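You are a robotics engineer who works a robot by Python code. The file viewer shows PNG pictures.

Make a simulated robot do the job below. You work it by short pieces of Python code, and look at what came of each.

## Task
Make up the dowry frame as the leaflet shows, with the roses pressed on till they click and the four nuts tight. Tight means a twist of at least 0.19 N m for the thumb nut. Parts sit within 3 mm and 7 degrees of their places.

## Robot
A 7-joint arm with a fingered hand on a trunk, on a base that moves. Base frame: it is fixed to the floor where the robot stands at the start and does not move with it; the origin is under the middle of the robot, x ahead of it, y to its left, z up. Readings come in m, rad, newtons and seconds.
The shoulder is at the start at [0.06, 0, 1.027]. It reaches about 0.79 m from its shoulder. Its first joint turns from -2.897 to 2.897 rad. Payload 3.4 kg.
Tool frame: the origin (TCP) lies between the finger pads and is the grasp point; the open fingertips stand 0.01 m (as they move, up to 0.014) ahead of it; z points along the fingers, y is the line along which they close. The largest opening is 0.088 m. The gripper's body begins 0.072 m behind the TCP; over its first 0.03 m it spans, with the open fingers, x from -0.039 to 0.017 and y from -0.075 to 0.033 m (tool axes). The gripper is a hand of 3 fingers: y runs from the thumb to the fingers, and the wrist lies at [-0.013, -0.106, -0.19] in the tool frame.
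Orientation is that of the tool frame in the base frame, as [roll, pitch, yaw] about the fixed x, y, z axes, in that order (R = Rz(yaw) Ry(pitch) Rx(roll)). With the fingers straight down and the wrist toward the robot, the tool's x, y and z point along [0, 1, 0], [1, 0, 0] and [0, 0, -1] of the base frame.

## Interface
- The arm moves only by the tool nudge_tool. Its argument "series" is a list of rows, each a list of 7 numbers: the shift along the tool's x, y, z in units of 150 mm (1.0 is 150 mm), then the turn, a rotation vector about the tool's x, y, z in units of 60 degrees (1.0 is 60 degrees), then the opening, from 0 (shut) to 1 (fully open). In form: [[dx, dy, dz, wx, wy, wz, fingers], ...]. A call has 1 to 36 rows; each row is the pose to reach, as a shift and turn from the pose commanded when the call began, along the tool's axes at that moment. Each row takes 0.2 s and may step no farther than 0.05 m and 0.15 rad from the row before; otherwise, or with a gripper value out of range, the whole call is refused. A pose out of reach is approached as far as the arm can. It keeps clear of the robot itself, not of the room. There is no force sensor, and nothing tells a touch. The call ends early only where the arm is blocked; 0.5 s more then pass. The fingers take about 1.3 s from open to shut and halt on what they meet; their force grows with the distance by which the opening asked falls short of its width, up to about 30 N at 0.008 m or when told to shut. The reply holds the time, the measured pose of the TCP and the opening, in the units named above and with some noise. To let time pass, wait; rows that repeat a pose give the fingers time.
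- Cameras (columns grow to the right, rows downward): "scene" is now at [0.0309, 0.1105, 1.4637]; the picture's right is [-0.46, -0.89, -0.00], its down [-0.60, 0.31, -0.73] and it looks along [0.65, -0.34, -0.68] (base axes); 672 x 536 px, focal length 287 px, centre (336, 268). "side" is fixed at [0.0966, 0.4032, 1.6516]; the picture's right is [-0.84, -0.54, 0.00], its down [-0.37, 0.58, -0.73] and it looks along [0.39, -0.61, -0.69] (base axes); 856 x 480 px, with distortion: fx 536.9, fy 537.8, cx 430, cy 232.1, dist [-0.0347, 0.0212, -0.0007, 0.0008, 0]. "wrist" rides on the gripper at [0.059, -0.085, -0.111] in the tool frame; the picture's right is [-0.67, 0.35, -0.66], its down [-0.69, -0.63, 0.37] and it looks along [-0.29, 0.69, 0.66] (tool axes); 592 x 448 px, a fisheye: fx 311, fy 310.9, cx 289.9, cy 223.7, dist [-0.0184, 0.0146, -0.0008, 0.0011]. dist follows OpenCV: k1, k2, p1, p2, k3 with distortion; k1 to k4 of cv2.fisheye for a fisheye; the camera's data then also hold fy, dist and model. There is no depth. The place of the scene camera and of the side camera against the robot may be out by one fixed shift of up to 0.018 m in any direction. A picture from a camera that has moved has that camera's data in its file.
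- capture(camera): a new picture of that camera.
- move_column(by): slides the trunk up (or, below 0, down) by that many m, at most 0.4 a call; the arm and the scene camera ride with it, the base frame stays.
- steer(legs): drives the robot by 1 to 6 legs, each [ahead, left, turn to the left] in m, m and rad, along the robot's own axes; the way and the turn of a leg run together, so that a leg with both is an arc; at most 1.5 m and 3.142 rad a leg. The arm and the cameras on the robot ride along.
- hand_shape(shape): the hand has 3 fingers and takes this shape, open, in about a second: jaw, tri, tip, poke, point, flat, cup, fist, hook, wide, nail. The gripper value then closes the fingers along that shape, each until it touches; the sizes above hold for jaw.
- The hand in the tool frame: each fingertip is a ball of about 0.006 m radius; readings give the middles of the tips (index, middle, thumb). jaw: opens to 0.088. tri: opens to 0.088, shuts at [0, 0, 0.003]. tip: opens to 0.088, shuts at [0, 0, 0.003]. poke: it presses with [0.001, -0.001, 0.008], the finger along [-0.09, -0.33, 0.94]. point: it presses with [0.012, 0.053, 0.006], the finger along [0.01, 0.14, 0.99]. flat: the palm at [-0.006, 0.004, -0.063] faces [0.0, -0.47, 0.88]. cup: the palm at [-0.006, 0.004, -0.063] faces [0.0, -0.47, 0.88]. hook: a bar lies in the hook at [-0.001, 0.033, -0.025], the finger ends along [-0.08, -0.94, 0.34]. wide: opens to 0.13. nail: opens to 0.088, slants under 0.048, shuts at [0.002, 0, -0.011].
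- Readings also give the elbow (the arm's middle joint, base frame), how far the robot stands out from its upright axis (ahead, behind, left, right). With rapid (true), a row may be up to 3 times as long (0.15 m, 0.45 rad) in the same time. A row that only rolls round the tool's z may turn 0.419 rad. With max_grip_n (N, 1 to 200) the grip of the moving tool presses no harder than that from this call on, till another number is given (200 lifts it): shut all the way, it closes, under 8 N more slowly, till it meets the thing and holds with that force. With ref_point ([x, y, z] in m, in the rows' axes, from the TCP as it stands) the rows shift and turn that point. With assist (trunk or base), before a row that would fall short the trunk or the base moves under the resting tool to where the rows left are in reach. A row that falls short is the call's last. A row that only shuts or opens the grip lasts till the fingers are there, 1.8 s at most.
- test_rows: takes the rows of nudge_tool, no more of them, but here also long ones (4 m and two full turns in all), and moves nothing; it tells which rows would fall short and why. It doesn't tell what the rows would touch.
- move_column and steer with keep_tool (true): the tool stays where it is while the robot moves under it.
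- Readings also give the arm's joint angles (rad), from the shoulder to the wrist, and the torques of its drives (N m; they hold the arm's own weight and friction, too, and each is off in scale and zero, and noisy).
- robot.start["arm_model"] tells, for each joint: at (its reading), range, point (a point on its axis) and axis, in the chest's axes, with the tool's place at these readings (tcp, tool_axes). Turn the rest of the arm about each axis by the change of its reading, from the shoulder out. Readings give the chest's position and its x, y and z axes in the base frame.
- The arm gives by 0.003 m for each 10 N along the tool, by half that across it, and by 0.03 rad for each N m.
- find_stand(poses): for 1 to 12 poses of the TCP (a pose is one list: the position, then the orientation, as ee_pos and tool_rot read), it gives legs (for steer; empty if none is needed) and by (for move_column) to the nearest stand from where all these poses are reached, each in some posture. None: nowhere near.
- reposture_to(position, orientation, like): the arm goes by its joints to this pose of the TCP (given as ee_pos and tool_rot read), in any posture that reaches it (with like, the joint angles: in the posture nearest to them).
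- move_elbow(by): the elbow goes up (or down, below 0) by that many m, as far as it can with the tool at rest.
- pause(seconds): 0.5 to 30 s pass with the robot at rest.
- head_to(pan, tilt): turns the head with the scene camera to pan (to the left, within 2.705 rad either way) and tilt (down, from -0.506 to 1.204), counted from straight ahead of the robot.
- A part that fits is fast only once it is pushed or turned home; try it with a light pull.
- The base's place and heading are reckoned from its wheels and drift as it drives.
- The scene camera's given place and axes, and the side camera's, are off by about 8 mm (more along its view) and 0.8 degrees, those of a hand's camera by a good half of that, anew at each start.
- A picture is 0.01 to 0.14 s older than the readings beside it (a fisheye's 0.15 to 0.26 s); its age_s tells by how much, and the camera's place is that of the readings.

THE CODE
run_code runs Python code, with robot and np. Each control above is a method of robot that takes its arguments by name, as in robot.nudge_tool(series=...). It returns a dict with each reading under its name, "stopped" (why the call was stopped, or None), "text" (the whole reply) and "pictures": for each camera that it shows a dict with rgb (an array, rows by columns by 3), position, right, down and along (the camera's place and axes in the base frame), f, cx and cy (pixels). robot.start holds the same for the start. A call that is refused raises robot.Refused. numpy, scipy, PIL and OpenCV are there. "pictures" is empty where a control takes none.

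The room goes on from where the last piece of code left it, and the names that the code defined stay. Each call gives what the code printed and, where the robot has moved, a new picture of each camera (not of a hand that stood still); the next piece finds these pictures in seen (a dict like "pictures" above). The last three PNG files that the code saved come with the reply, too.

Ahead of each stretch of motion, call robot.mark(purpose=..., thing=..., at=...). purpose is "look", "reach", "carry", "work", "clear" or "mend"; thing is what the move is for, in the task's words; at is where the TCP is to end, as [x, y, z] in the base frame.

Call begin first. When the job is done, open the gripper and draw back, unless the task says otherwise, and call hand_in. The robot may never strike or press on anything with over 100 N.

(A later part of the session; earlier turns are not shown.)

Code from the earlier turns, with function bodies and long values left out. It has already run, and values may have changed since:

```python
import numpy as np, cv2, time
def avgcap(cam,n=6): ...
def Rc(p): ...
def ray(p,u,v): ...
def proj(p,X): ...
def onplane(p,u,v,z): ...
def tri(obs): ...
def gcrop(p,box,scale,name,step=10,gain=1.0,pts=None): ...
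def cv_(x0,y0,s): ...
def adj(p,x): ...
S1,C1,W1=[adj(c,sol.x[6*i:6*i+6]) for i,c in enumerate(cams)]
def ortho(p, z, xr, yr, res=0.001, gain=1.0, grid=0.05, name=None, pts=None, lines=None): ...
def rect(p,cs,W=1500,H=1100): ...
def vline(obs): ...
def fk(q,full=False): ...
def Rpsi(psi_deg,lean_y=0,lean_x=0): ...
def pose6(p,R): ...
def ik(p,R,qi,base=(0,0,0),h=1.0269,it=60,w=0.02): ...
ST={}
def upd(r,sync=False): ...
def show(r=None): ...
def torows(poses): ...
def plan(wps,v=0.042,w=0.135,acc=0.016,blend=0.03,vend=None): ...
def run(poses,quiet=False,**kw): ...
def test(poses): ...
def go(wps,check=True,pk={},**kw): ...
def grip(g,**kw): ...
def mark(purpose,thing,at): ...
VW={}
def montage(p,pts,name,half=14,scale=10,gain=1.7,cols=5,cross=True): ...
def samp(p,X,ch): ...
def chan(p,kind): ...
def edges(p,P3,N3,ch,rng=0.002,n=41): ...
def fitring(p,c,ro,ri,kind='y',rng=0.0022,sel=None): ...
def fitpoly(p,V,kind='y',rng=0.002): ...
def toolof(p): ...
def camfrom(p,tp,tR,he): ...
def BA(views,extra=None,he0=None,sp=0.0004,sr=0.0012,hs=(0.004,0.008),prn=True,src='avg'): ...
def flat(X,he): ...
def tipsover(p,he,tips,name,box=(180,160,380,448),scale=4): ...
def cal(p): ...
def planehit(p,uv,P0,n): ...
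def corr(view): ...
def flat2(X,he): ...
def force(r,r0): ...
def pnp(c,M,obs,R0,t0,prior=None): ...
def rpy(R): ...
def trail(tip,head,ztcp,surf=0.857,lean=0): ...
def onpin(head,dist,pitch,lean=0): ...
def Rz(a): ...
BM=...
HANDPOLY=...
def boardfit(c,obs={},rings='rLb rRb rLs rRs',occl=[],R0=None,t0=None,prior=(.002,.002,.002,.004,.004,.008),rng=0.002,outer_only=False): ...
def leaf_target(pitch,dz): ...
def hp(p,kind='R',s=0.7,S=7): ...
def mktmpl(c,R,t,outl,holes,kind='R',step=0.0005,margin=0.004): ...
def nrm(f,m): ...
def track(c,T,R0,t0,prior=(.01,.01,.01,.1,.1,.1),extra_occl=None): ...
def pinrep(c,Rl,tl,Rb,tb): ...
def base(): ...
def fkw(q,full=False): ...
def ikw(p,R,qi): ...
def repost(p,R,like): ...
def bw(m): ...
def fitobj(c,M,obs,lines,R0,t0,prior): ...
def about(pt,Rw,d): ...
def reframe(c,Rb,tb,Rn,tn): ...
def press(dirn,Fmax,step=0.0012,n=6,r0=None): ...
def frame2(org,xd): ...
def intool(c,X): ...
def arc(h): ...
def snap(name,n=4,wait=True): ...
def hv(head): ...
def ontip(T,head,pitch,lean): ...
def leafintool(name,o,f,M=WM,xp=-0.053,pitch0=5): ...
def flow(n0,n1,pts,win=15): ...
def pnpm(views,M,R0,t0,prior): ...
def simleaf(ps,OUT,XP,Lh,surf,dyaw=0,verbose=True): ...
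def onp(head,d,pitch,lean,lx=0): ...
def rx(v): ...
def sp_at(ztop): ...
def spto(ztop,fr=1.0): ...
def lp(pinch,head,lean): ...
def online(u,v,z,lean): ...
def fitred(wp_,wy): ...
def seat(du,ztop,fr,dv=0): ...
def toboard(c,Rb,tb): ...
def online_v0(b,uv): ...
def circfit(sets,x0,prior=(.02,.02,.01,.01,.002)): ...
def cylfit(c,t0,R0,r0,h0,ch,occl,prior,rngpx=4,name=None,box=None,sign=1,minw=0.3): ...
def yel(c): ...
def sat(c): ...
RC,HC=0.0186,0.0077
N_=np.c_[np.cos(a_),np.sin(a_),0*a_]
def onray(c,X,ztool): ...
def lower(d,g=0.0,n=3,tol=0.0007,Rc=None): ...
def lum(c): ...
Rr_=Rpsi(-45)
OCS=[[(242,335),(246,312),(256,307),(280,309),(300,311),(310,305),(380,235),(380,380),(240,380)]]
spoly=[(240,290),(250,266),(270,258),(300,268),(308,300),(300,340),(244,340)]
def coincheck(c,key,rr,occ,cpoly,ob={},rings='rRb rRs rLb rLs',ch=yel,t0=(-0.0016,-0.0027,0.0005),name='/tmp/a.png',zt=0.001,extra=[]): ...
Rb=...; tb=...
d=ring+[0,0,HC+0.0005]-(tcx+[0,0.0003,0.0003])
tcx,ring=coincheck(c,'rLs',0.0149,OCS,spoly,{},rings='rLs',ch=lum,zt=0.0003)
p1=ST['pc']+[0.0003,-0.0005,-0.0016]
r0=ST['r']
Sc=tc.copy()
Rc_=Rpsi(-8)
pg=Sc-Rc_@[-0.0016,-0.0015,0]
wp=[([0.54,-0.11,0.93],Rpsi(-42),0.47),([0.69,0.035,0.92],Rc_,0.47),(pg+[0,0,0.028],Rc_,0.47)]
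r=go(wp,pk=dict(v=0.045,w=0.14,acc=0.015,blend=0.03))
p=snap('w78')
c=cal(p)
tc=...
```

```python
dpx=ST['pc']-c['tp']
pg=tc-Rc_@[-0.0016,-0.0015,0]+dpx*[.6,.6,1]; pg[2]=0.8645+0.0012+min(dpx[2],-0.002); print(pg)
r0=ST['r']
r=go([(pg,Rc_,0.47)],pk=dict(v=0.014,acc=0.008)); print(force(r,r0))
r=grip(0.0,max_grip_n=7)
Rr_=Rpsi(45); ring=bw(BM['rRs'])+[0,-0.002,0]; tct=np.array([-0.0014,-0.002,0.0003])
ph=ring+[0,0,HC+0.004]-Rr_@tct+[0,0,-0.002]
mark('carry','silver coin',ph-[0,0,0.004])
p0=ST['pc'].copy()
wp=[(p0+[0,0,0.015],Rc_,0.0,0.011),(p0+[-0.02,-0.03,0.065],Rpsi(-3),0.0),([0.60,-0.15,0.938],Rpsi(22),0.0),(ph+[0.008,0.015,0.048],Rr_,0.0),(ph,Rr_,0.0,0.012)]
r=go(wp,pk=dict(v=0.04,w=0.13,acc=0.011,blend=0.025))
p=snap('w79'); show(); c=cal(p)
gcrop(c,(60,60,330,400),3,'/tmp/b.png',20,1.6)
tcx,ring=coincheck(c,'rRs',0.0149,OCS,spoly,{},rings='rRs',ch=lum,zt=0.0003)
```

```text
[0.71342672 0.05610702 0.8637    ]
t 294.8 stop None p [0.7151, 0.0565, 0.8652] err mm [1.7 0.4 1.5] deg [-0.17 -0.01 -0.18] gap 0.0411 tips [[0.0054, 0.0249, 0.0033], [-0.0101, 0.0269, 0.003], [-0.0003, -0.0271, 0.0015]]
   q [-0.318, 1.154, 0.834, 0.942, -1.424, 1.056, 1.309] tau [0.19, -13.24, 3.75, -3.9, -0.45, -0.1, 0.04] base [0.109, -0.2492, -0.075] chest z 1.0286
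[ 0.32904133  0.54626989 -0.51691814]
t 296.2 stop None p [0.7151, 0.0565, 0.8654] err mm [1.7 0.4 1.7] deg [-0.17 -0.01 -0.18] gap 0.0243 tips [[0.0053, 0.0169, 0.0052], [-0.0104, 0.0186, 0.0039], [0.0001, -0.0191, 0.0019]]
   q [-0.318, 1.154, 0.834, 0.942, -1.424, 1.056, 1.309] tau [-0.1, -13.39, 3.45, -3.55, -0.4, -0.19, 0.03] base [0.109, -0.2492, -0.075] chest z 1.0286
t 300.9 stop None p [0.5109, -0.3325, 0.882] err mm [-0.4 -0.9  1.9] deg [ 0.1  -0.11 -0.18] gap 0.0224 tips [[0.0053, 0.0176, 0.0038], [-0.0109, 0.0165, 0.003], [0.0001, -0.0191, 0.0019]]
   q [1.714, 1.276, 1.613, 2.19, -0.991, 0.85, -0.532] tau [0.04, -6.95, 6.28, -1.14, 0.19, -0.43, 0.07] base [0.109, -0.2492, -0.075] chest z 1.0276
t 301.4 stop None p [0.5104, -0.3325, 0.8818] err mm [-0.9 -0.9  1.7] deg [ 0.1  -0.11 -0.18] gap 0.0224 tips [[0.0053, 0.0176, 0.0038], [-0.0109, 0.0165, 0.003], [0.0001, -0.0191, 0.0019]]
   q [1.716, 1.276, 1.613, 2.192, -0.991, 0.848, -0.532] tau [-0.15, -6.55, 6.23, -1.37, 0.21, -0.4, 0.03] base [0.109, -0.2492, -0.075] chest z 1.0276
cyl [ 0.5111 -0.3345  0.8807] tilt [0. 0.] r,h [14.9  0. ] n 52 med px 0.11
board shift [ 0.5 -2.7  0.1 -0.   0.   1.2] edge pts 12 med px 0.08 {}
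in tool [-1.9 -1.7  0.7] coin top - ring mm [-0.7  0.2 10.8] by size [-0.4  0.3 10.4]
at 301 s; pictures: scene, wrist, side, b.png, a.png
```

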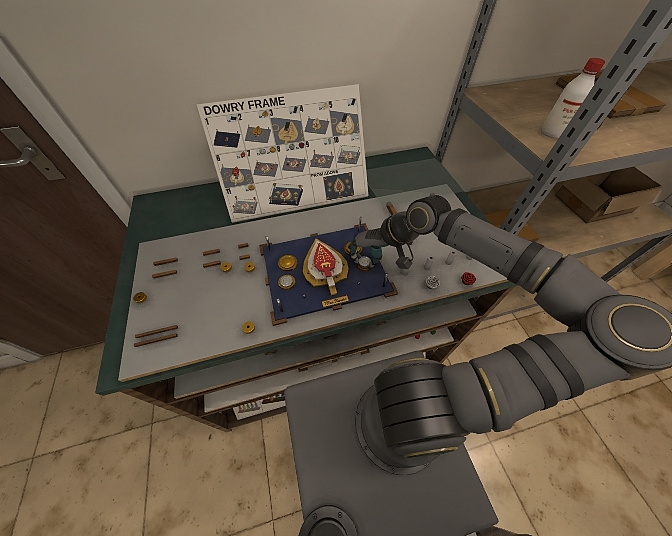

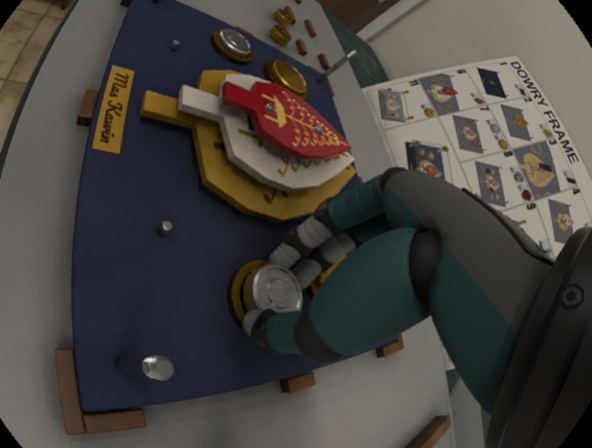

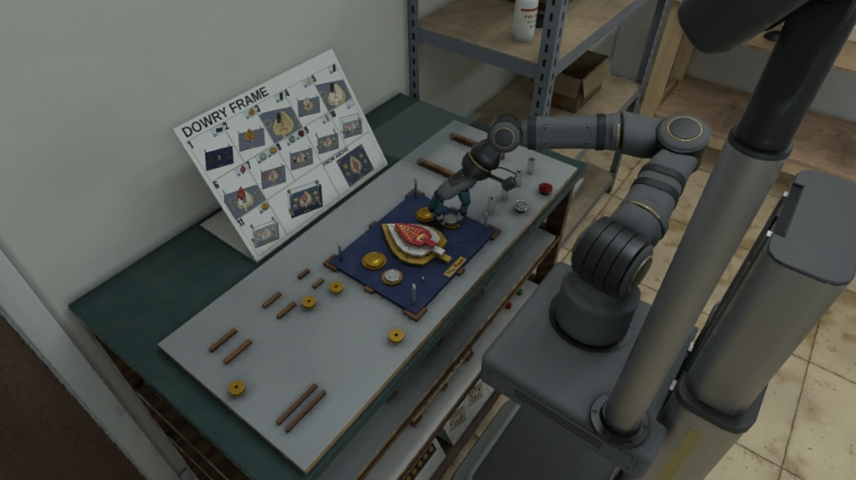

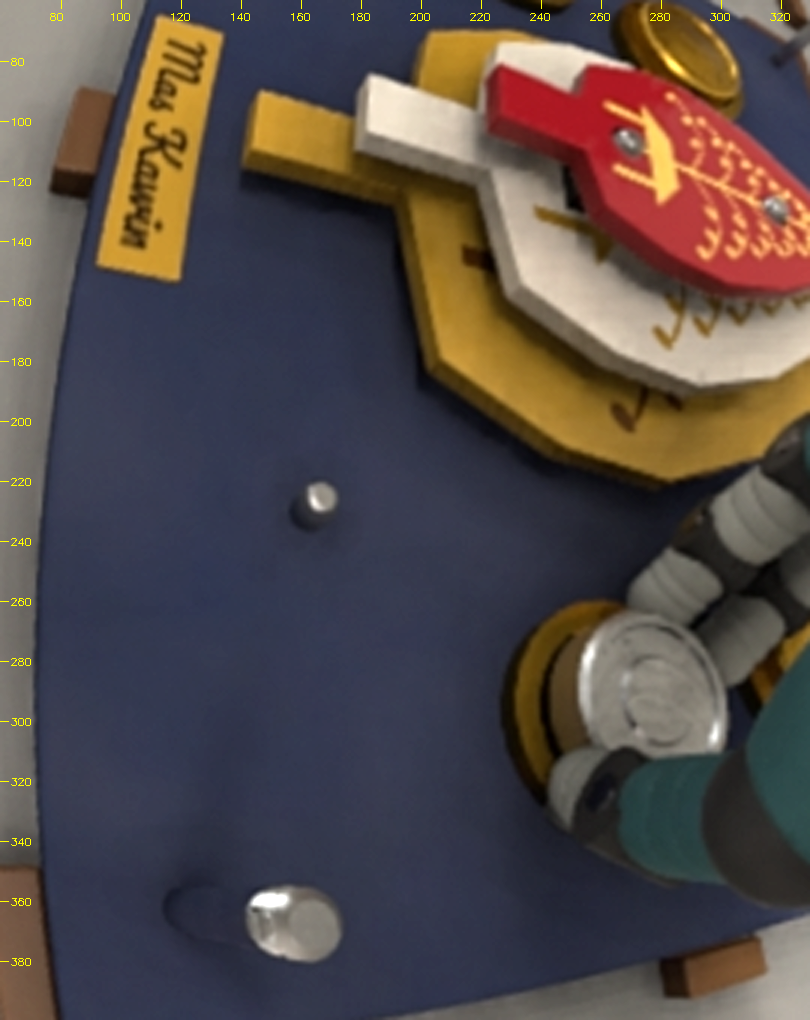

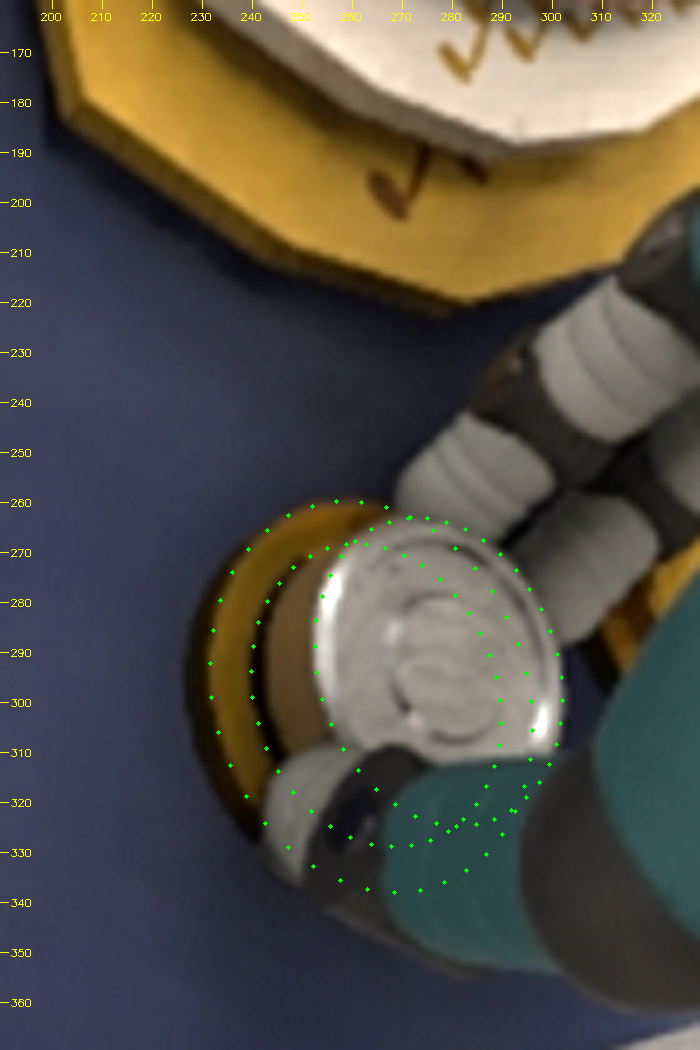

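```python
p0=ST['pc'].copy(); p1=p0+[0.0005,-0.0002,-0.0027]
r0=ST['r']; r=run([((p0+p1)/2,Rr_,0.0),(p1,Rr_,0.0)],quiet=True); print(force(r,r0),ST['p'])
mark('clear','silver coin',p1+[0,0,0.03])
r=run([(p1,Rr_,0.42),(p1+[0,0,0.004],Rr_,0.44),(p1+[0,0,0.015],Rr_,0.47),(p1+[0,0,0.03],Rr_,0.47)])
p=snap('w80',wait=False); gcrop(p,(170,240,330,380),6,'/tmp/a.png',20,1.8)
ps_=avgcap('side',6); gcrop(ps_,(475,145,575,235),10,'/tmp/b.png',10,1.6)
for nm in VW:
    c_=cal(VW[nm]) if 'ee' in VW[nm] else None
    if c_ is None: continue
    for lab,X in (('white',[0.405,-0.463,0.865]),('red',[0.385,-0.548,0.865])):
        uv=proj(c_,np.array(X)); dd=np.array(X)-c_['position']
        if 10<uv[0]<580 and 10<uv[1]<438 and dd@c_['along']>0 and cv2.pointPolygonTest(np.float32(HANDPOLY),(float(uv[0]),float(uv[1])),True)<0: print(nm,lab,np.round(uv),round(np.linalg.norm(dd),3))
```

```text
[-1.0497359 -0.0278355  2.9594153] [ 0.5109 -0.3326  0.8784]
t 305.0 stop None p [0.5128, -0.3328, 0.9102] err mm [ 1.  -1.   2.8] deg [ 0.1  -0.11 -0.18] gap 0.0394 tips [[0.0051, 0.0261, 0.0041], [-0.0094, 0.026, 0.0038], [-0.0009, -0.0271, 0.0032]]
   q [1.714, 1.267, 1.696, 2.161, -0.944, 0.918, -0.517] tau [-0.53, -6.93, 5.97, -1.78, 0.16, -0.5, 0.06] base [0.109, -0.2492, -0.075] chest z 1.0278
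w10 white [379.  82.] 0.634
w10 red [386.  77.] 0.719
w11 white [393.  72.] 0.625
w11 red [398.  68.] 0.711
w12 white [398.  67.] 0.622
w12 red [403.  64.] 0.708
w13 white [389.  73.] 0.625
w13 red [395.  69.] 0.711
w14 white [382.  79.] 0.629
w14 red [388.  74.] 0.715
w15 white [382.  91.] 0.638
w15 red [389.  85.] 0.723
w16 white [376.  54.] 0.722
w16 red [383.  53.] 0.808
w17 white [383.  76.] 0.729
w17 red [390.  73.] 0.815
w18 white [400.  72.] 0.725
w18 red [405.  70.] 0.812
w19 white [392.  78.] 0.729
w19 red [397.  75.] 0.815
w20 white [387.  59.] 0.733
w20 red [395.  60.] 0.818
w23 white [367. 173.] 0.371
w23 red [382. 151.] 0.451
w24 white [367. 165.] 0.361
w24 red [383. 144.] 0.441
w25 white [368. 162.] 0.359
w25 red [384. 141.] 0.44
w26 white [389. 148.] 0.347
w26 red [401. 130.] 0.43
w33 red [395. 367.] 0.253
w34 red [401. 433.] 0.26
w36 red [345. 431.] 0.213
w39 red [438. 388.] 0.363
w42 red [438. 387.] 0.361
w43 red [438. 387.] 0.361
at 305 s; pictures: scene, wrist, side, a.png, b.png
```

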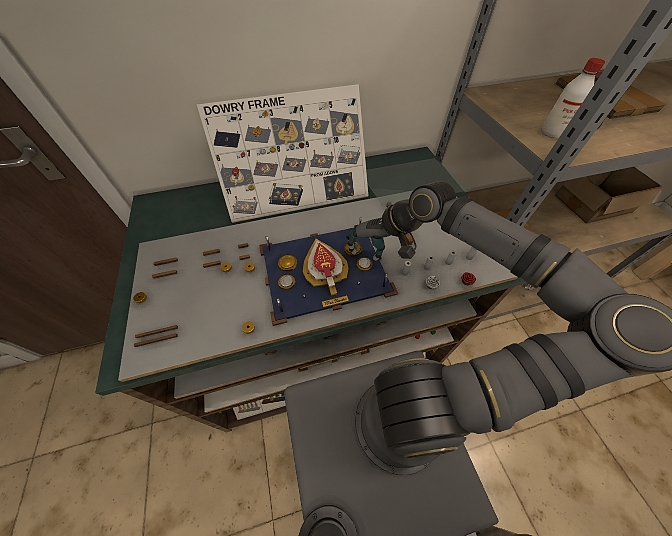

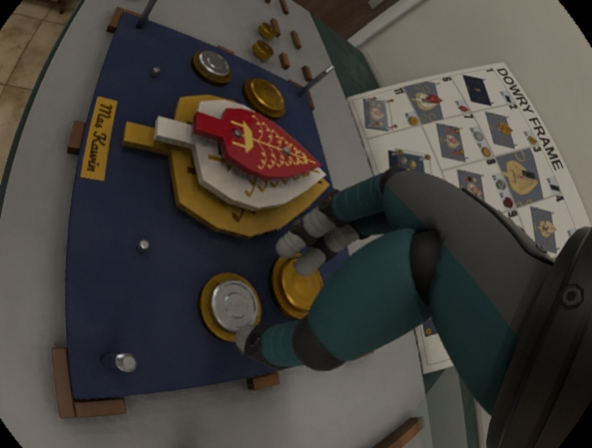

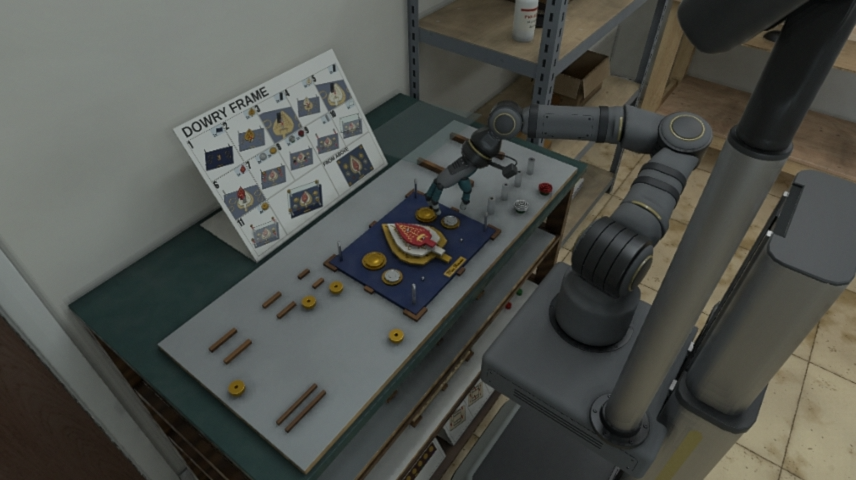

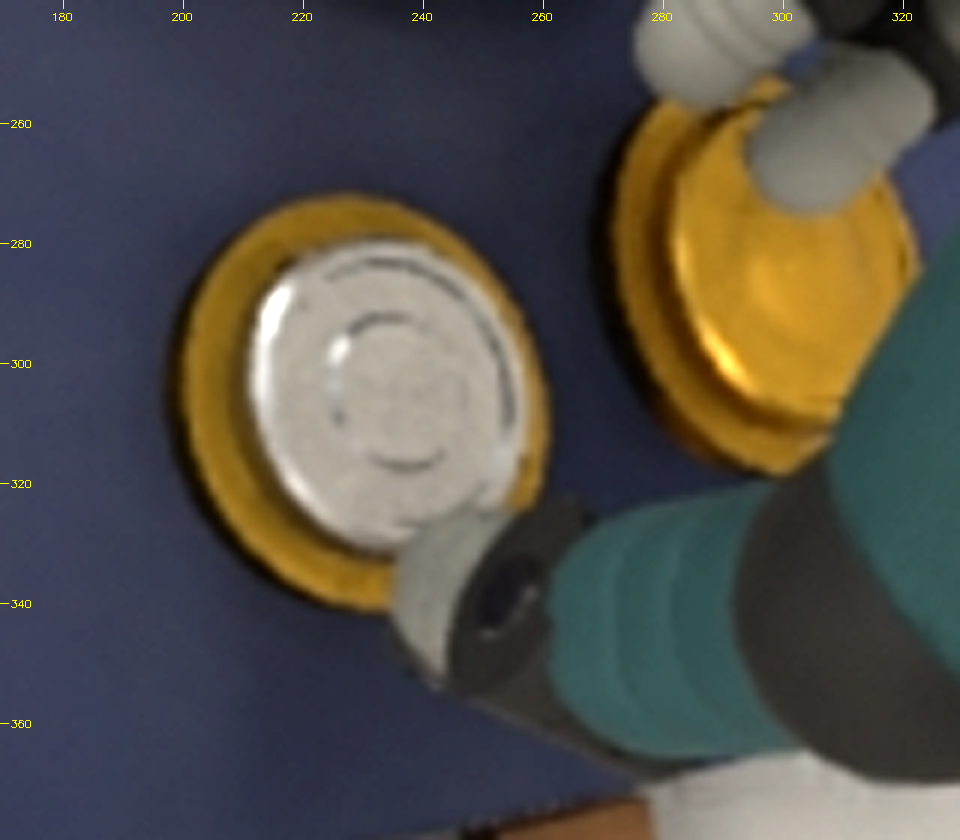

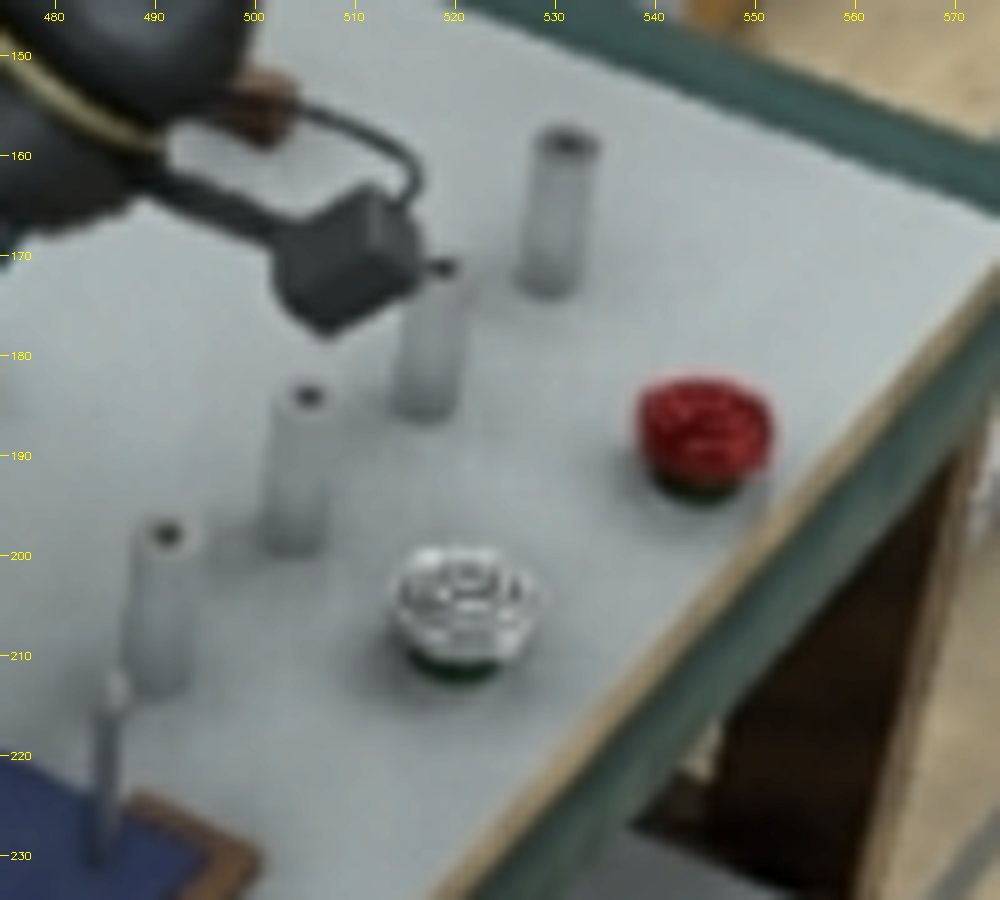

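```python
gcrop(VW['w33'],(345,325,445,410),9,'/tmp/a.png',10,1.8)
gcrop(VW['w36'],(295,375,400,448),9,'/tmp/b.png',10,1.8)
gcrop(VW['w34'],(320,390,440,448),8,'/tmp/c.png',10,1.8)
```

```text
at 305 s; pictures: a.png, b.png, c.png
```

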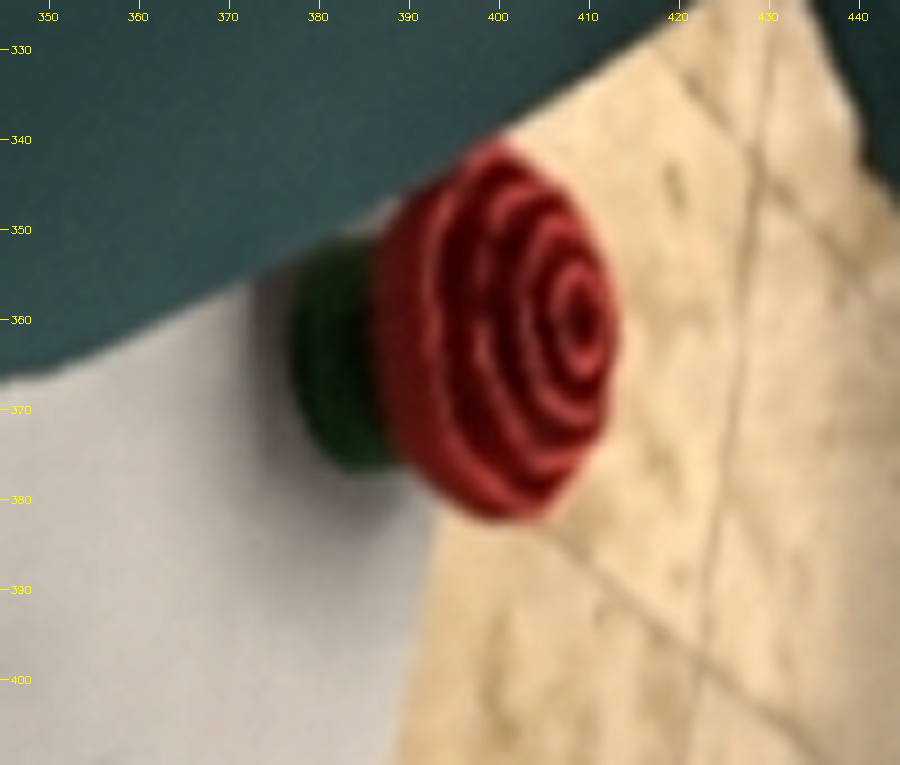

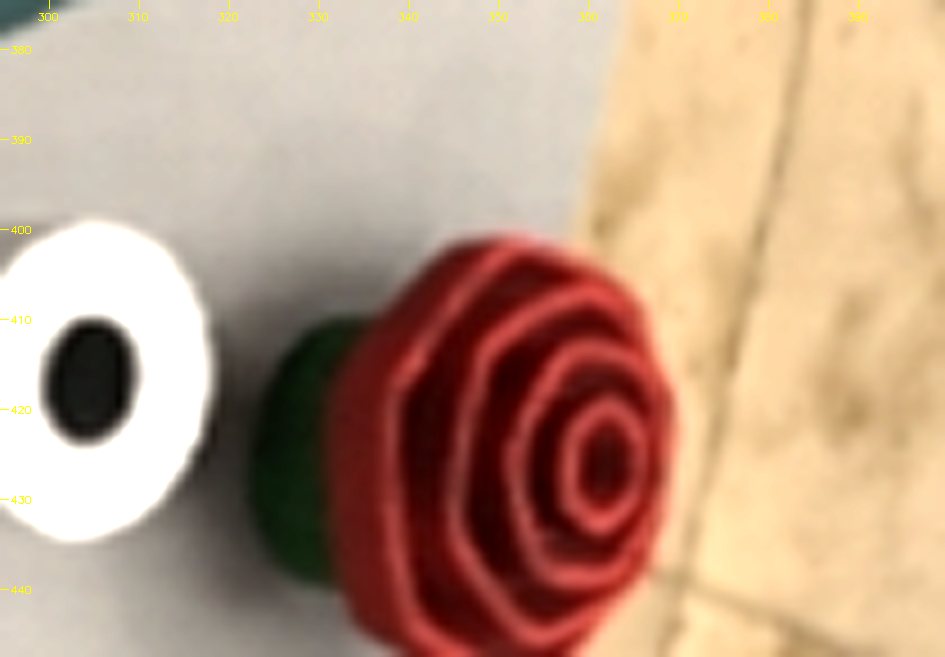

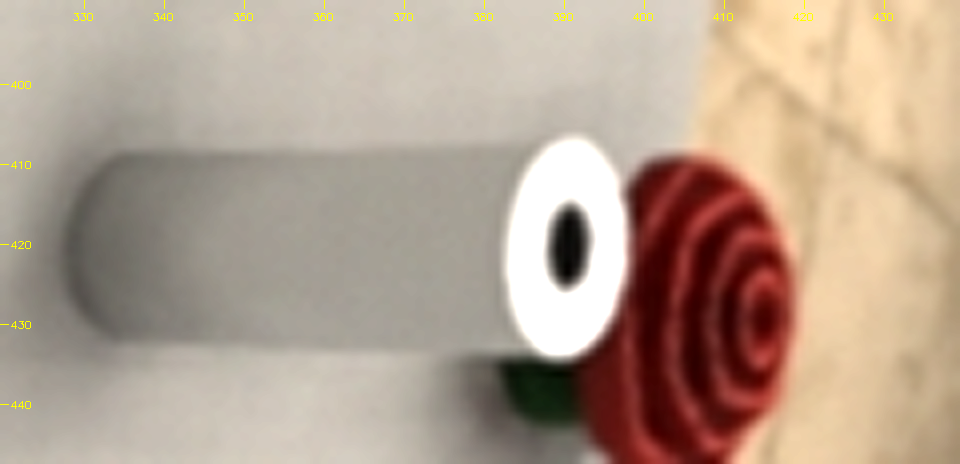

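```python
c33,c34,c36=cal(VW['w33']),cal(VW['w34']),cal(VW['w36'])
fa=cv_(345,325,9); fb=cv_(295,375,9); fc=cv_(320,390,8)
X,res=tri([(c33,fa(580,320)),(c36,fb(605,462)),(c34,fc(765,315))]); print(X,res)
x=circfit([(c33,[fa(*p) for p in [(290,350),(300,285),(305,430),(335,466),(370,472),(330,242)]],'b','e'),(c36,[fb(*p) for p in [(248,465),(262,390),(300,332),(262,545),(310,585)]],'b','e')],[0.385,-0.548,0.01,0.876,0.8557],prior=(.02,.02,.01,.01,.0002))
for c_,f_,pts in ((c33,fa,[(580,320),(497,138),(520,522),(432,320),(372,330)]),(c36,fb,[(605,462),(510,238),(393,450),(325,460)])):
    for p_ in pts:
        d=ray(c_,*f_(*p_)); o=c_['position']; k=((x[:2]-o[:2])@d[:2])/(d[:2]@d[:2]); Q=o+d*k
        print(p_,'nearest axis: z',round(Q[2]-0.8557,4),'off',round(np.linalg.norm(Q[:2]-x[:2]),4),'slope',round(d[2]/np.linalg.norm(d[:2]),2))
# side camera against the board
s=dict(S1); s['rgb']=ps_['rgb']; s['f32']=ps_['f32']
fs=cv_(475,145,10)
for lab,uv,z in (('red',fs(705,428),0.874),('white',fs(466,600),0.874),('S1',fs(168,534),0.896),('S2',fs(309,396),0.896),('S3',fs(441,267),0.896),('S4',fs(567,144),0.896),('FRt',fs(114,680),0.9168)):
    print(lab,np.round(onplane(s,uv[0]-2.9,uv[1]-0.2,z),4))
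print(bw(BM['FRt']))
print('S3',tri([(c36,fb(91,381)),(c34,fc(569,246))]))
```

```text
[ 0.38614011 -0.55127765  0.87756745] [array([-0. ,  0.3]), array([-0.5,  0.7]), array([ 0.4, -0.9])]
[ 0.3872 -0.5512  0.0109  0.876   0.8556] [ 0.  -0.7  1.7  0.6 -0.2 -0.2 -0.8  0.1  1.2  0.1 -1.1]
(580, 320) nearest axis: z 0.0224 off 0.0002 slope -0.51
(497, 138) nearest axis: z 0.0173 off 0.017 slope -0.53
(520, 522) nearest axis: z 0.0152 off 0.017 slope -0.54
(432, 320) nearest axis: z 0.008 off 0.0021 slope -0.57
(372, 330) nearest axis: z 0.0018 off 0.0021 slope -0.6
(605, 462) nearest axis: z 0.0229 off 0.0003 slope -0.72
(510, 238) nearest axis: z 0.0143 off 0.0168 slope -0.77
(393, 450) nearest axis: z 0.0041 off 0.0005 slope -0.83
(325, 460) nearest axis: z -0.0022 off 0.0006 slope -0.87
red [ 0.3845 -0.5436  0.874 ]
white [ 0.4045 -0.4591  0.874 ]
S1 [ 0.4597 -0.4193  0.896 ]
S2 [ 0.4555 -0.479   0.896 ]
S3 [ 0.4514 -0.5382  0.896 ]
S4 [ 0.4471 -0.598   0.896 ]
FRt [ 0.437  -0.3491  0.9168]
[ 0.43744306 -0.35090651  0.9168    ]
S3 (array([ 0.44977038, -0.54178067,  0.89285278]), [array([0.1, 1. ]), array([-0.1, -0.8])])
at 305 s; pictures: none, as the robot has not moved
```

```python
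Ro=np.array([0.3868,-0.5512,0.8557]); Rc_=Rpsi(62)
pg=Ro-Rc_@[-0.0016,-0.0015,0]; pg[2]=0.872
mark('reach','red rose',pg)
wp=[([0.50,-0.35,0.938],Rpsi(48),0.54),([0.395,-0.53,0.935],Rc_,0.54),(pg+[0,0,0.033],Rc_,0.54)]
r=go(wp,pk=dict(v=0.042,w=0.14,acc=0.014,blend=0.03))
p=snap('w81'); show(); c=cal(p); print(ST['pc']-c['tp'],ST['r']['elbow'])
gcrop(c,(190,240,320,370),7,'/tmp/a.png',10,1.8,pts=proj(c,np.vstack([Ro+N_*0.0105,Ro+[0,0,0.0225]])))
```

```text
t 307.6 stop None p [0.3854, -0.5483, 0.9066] err mm [-0.7  0.8  1.6] deg [ 0.13  0.06 -0.05] gap 0.0476 tips [[0.0048, 0.0283, 0.0041], [-0.0095, 0.0288, 0.0035], [-0.0001, -0.0291, 0.0031]]
   q [1.974, 1.508, 1.716, 1.648, -0.85, 1.627, -1.408] tau [0.0, -9.82, 6.82, 0.12, 0.45, -0.09, 0.06] base [0.109, -0.2492, -0.075] chest z 1.0287
t 308.1 stop None p [0.3854, -0.5482, 0.9068] err mm [-0.7  0.9  1.8] deg [ 0.13  0.06 -0.05] gap 0.0476 tips [[0.0048, 0.0283, 0.0041], [-0.0095, 0.0288, 0.0035], [-0.0001, -0.0291, 0.0031]]
   q [1.976, 1.506, 1.717, 1.648, -0.85, 1.627, -1.408] tau [-0.15, -9.42, 6.67, -0.15, 0.46, -0.04, 0.03] base [0.109, -0.2492, -0.075] chest z 1.0287
[-4.78799580e-05 -1.63810216e-03 -1.87183777e-03] [0.0795, -0.4998, 1.0496]
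at 308 s; pictures: scene, wrist, side, a.png
```

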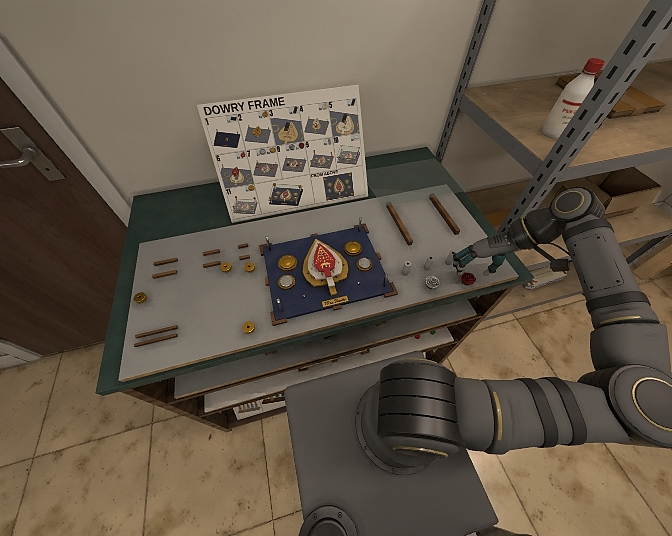

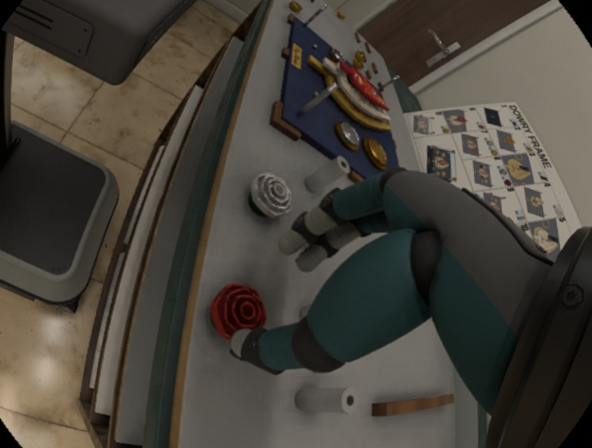

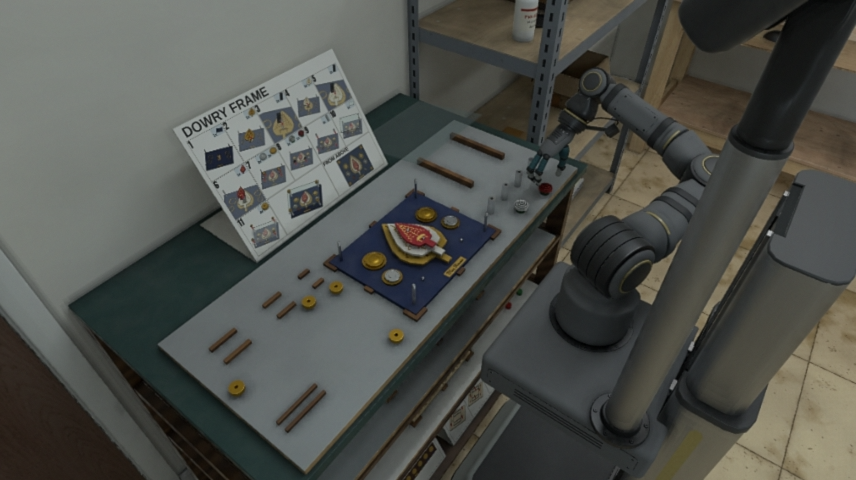

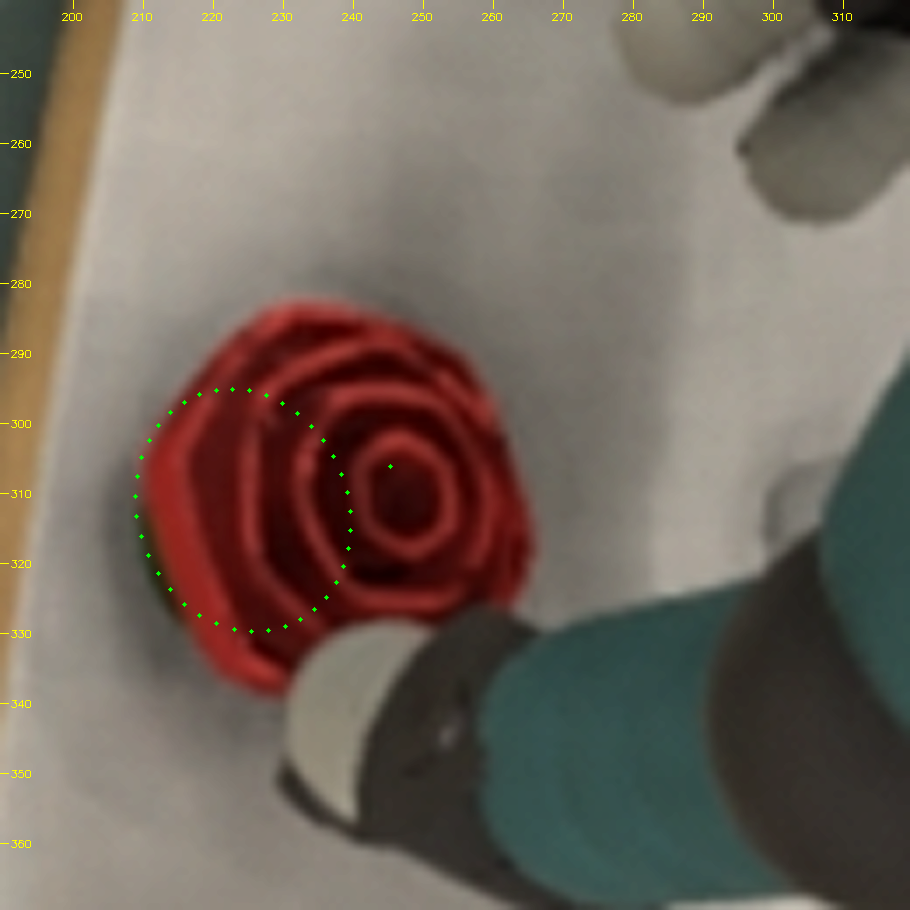

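```python
HR=0.0225
eye=onplane(c,*cv_(190,240,7)(406,494),0.8557+HR); print(eye)
gcrop(c,(240,145,365,230),8,'/tmp/b.png',10,1.4)
dpx=ST['pc']-c['tp']
pg=eye-Rc_@[-0.0016,-0.0015,0]+dpx*[.6,.6,1]; pg[2]=0.8557+0.0145+0.003+dpx[2]; print(pg)
r0=ST['r']
r=go([(pg,Rc_,0.54)],pk=dict(v=0.016,acc=0.009)); print(force(r,r0))
r=grip(0.0,max_grip_n=20)
mark('carry','red rose',[0.472,-0.165,0.884])
p0=ST['pc'].copy()
r=run([(p0+[0,0,h],Rc_,0.0) for h in (0.005,0.015,0.03)])
p=snap('w82',wait=False); gcrop(p,(200,220,340,360),7,'/tmp/a.png',10,1.8)
```

```text
[ 0.38833422 -0.55311638  0.8782    ]
[ 0.38759698 -0.55202367  0.87132816]
t 309.3 stop None p [0.388, -0.5513, 0.8725] err mm [0.4 0.7 1.2] deg [ 0.13  0.06 -0.05] gap 0.0476 tips [[0.0048, 0.0283, 0.0041], [-0.0095, 0.0288, 0.0035], [-0.0001, -0.0291, 0.0031]]
   q [1.972, 1.534, 1.663, 1.644, -0.883, 1.592, -1.445] tau [0.28, -8.94, 6.48, 0.19, 0.39, -0.11, 0.0] base [0.109, -0.2492, -0.075] chest z 1.0208
[-0.40604116 -0.26541062  1.27550932]
t 310.8 stop None p [0.3864, -0.5509, 0.8729] err mm [-1.2  1.1  1.6] deg [ 0.13  0.06 -0.05] gap 0.0231 tips [[0.0053, 0.0173, 0.0037], [-0.0096, 0.0166, 0.0029], [-0.0003, -0.0211, 0.0024]]
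   q [1.97, 1.534, 1.663, 1.642, -0.883, 1.592, -1.447] tau [-0.14, -9.08, 6.7, -0.04, 0.46, -0.04, 0.03] base [0.109, -0.2492, -0.075] chest z 1.0208
t 312.0 stop None p [0.3875, -0.5516, 0.9025] err mm [-0.1  0.4  1.2] deg [ 0.13  0.06 -0.05] gap 0.0201 tips [[0.0061, 0.0154, 0.004], [-0.0099, 0.0176, 0.0028], [-0.0003, -0.0211, 0.0024]]
   q [1.963, 1.485, 1.707, 1.621, -0.831, 1.627, -1.424] tau [-0.52, -9.83, 6.89, -0.53, 0.5, 0.05, 0.05] base [0.109, -0.2492, -0.075] chest z 1.0208
at 312 s; pictures: scene, wrist, side, b.png, a.png
```

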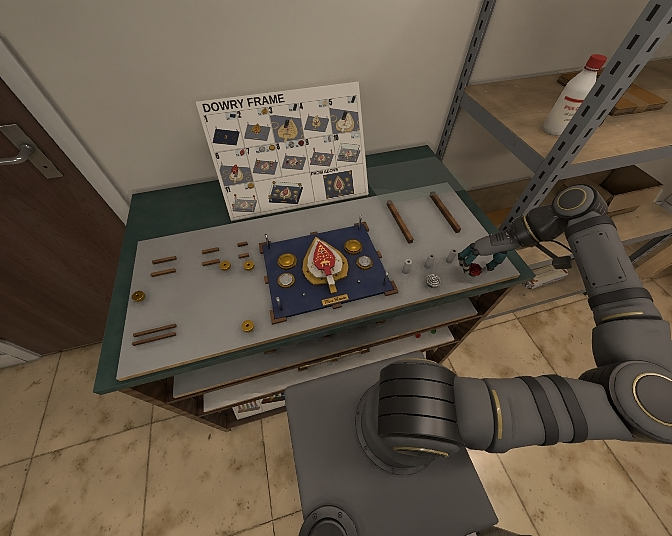

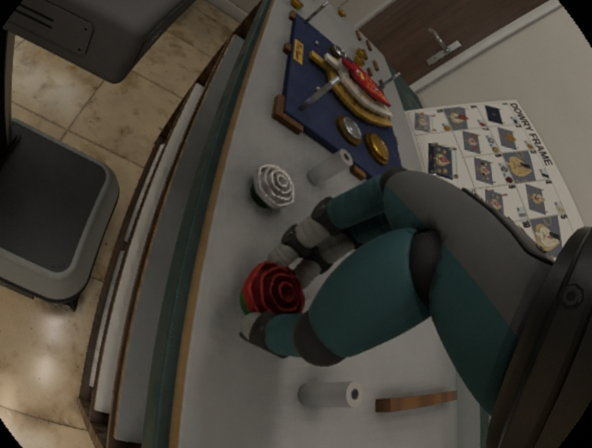

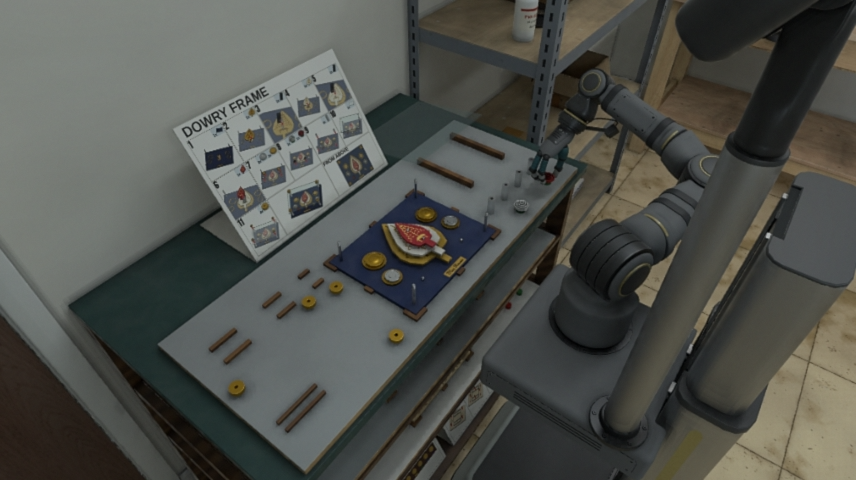

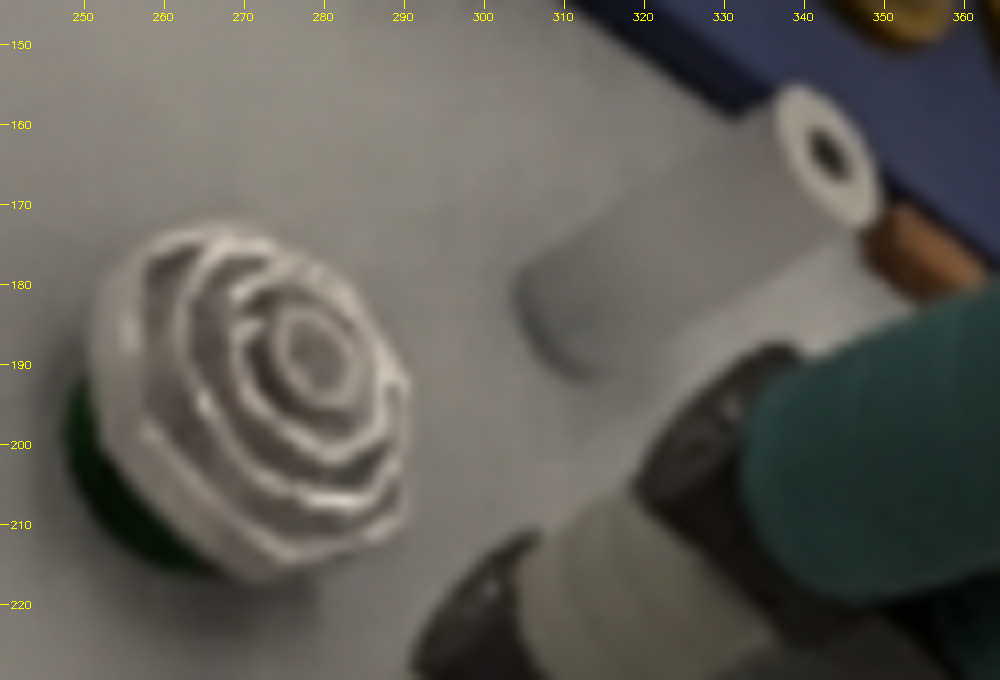

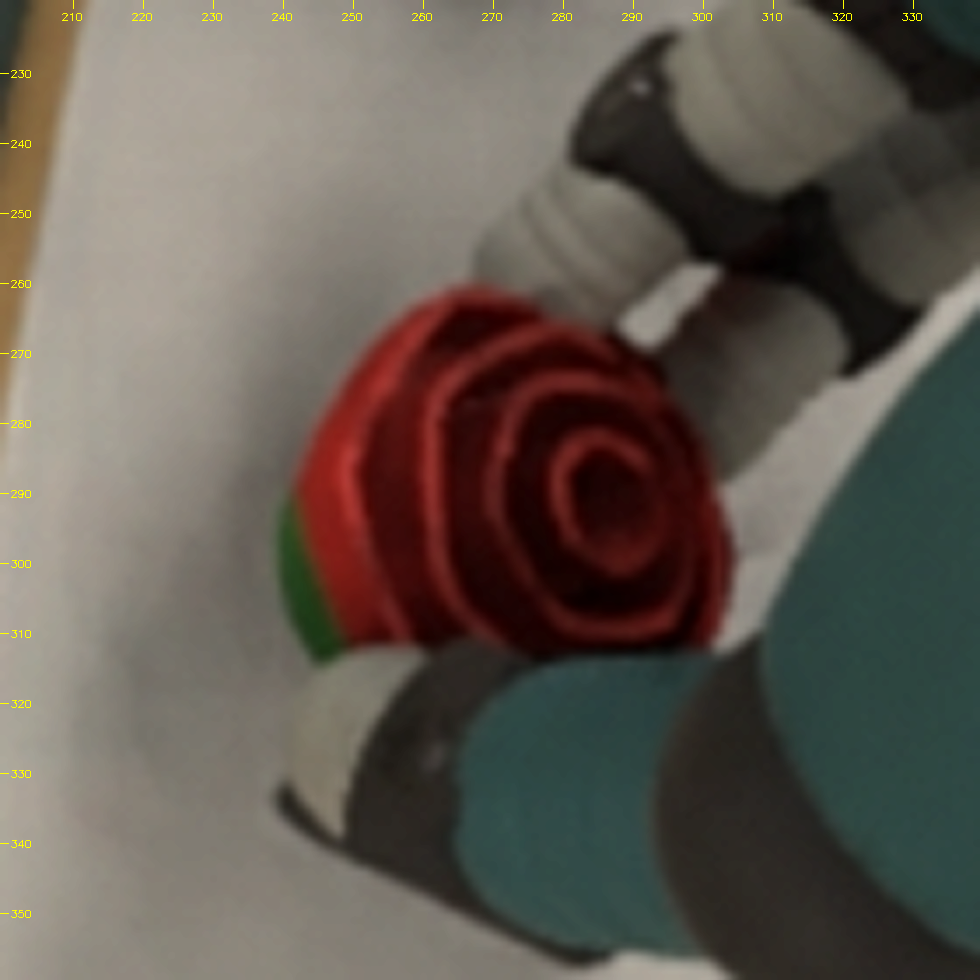

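```python
c=cal(VW['w82']); f=cv_(200,220,7)
def toolplane(c,uv,z): return intool(c,planehit(c,uv,c['tp']+c['tR']@[0,0,z],c['tR'][:,2]))
et=toolplane(c,f(610,500),-0.0051); print(et)
print('base edge',[round(float(np.linalg.norm(toolplane(c,f(*p_),0.0174)[:2]-et[:2]))*1e3,1) for p_ in [(278,545),(285,600),(305,645),(285,505)]])
c81=cal(VW['w81']); f=cv_(240,145,8); WR=onplane(c81,*f(316,355),0.8782); print('white rose',WR,'S1 top',onplane(c81,*f(826,156),0.893))
Rr_=Rpsi(84); stud=bw(BM['stL']*[1,1,0])+[0,-0.0015,0]; bt=np.r_[et[:2],0.0174]
ph=stud+[0,0,0.020]-Rr_@bt+[0,0,-0.0015]
wp=[([0.39,-0.535,0.945],Rpsi(64),0.0),([0.465,-0.25,0.947],Rr_,0.0),(ph+[0,-0.008,0.022],Rr_,0.0),(ph,Rr_,0.0,0.012)]
r=go(wp,pk=dict(v=0.04,w=0.13,acc=0.012,blend=0.03))
p=snap('w83'); show(); c=cal(p)
gcrop(c,(60,130,340,440),3,'/tmp/a.png',20,1.6); gcrop(c,(200,220,340,360),7,'/tmp/b.png',10,1.8)
```

```text
[-0.00195663 -0.00175683 -0.0051    ]
base edge [11.2, 11.3, 11.4, 11.0]
white rose [ 0.40820138 -0.46535789  0.8782    ] S1 top [ 0.46505306 -0.42002304  0.893     ]
t 315.4 stop None p [0.4712, -0.1646, 0.904] err mm [ 0.5 -0.2  2.1] deg [-0.2   0.08 -0.22] gap 0.0213 tips [[0.0042, 0.0155, 0.0035], [-0.0099, 0.0176, 0.0028], [-0.0003, -0.0211, 0.0024]]
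   q [1.304, 1.218, 1.712, 2.232, -0.775, 0.956, -0.761] tau [0.29, -5.49, 5.48, -1.49, 0.2, -0.42, 0.03] base [0.109, -0.2492, -0.075] chest z 1.0204
t 315.9 stop None p [0.4711, -0.1646, 0.9037] err mm [ 0.4 -0.2  1.8] deg [-0.08  0.07 -0.22] gap 0.0213 tips [[0.0042, 0.0155, 0.0035], [-0.0099, 0.0176, 0.0028], [-0.0003, -0.0211, 0.0024]]
   q [1.306, 1.218, 1.712, 2.234, -0.777, 0.955, -0.761] tau [-0.11, -5.97, 5.85, -1.79, 0.3, -0.3, 0.03] base [0.109, -0.2492, -0.075] chest z 1.0204
at 316 s; pictures: scene, wrist, side, a.png, b.png
```

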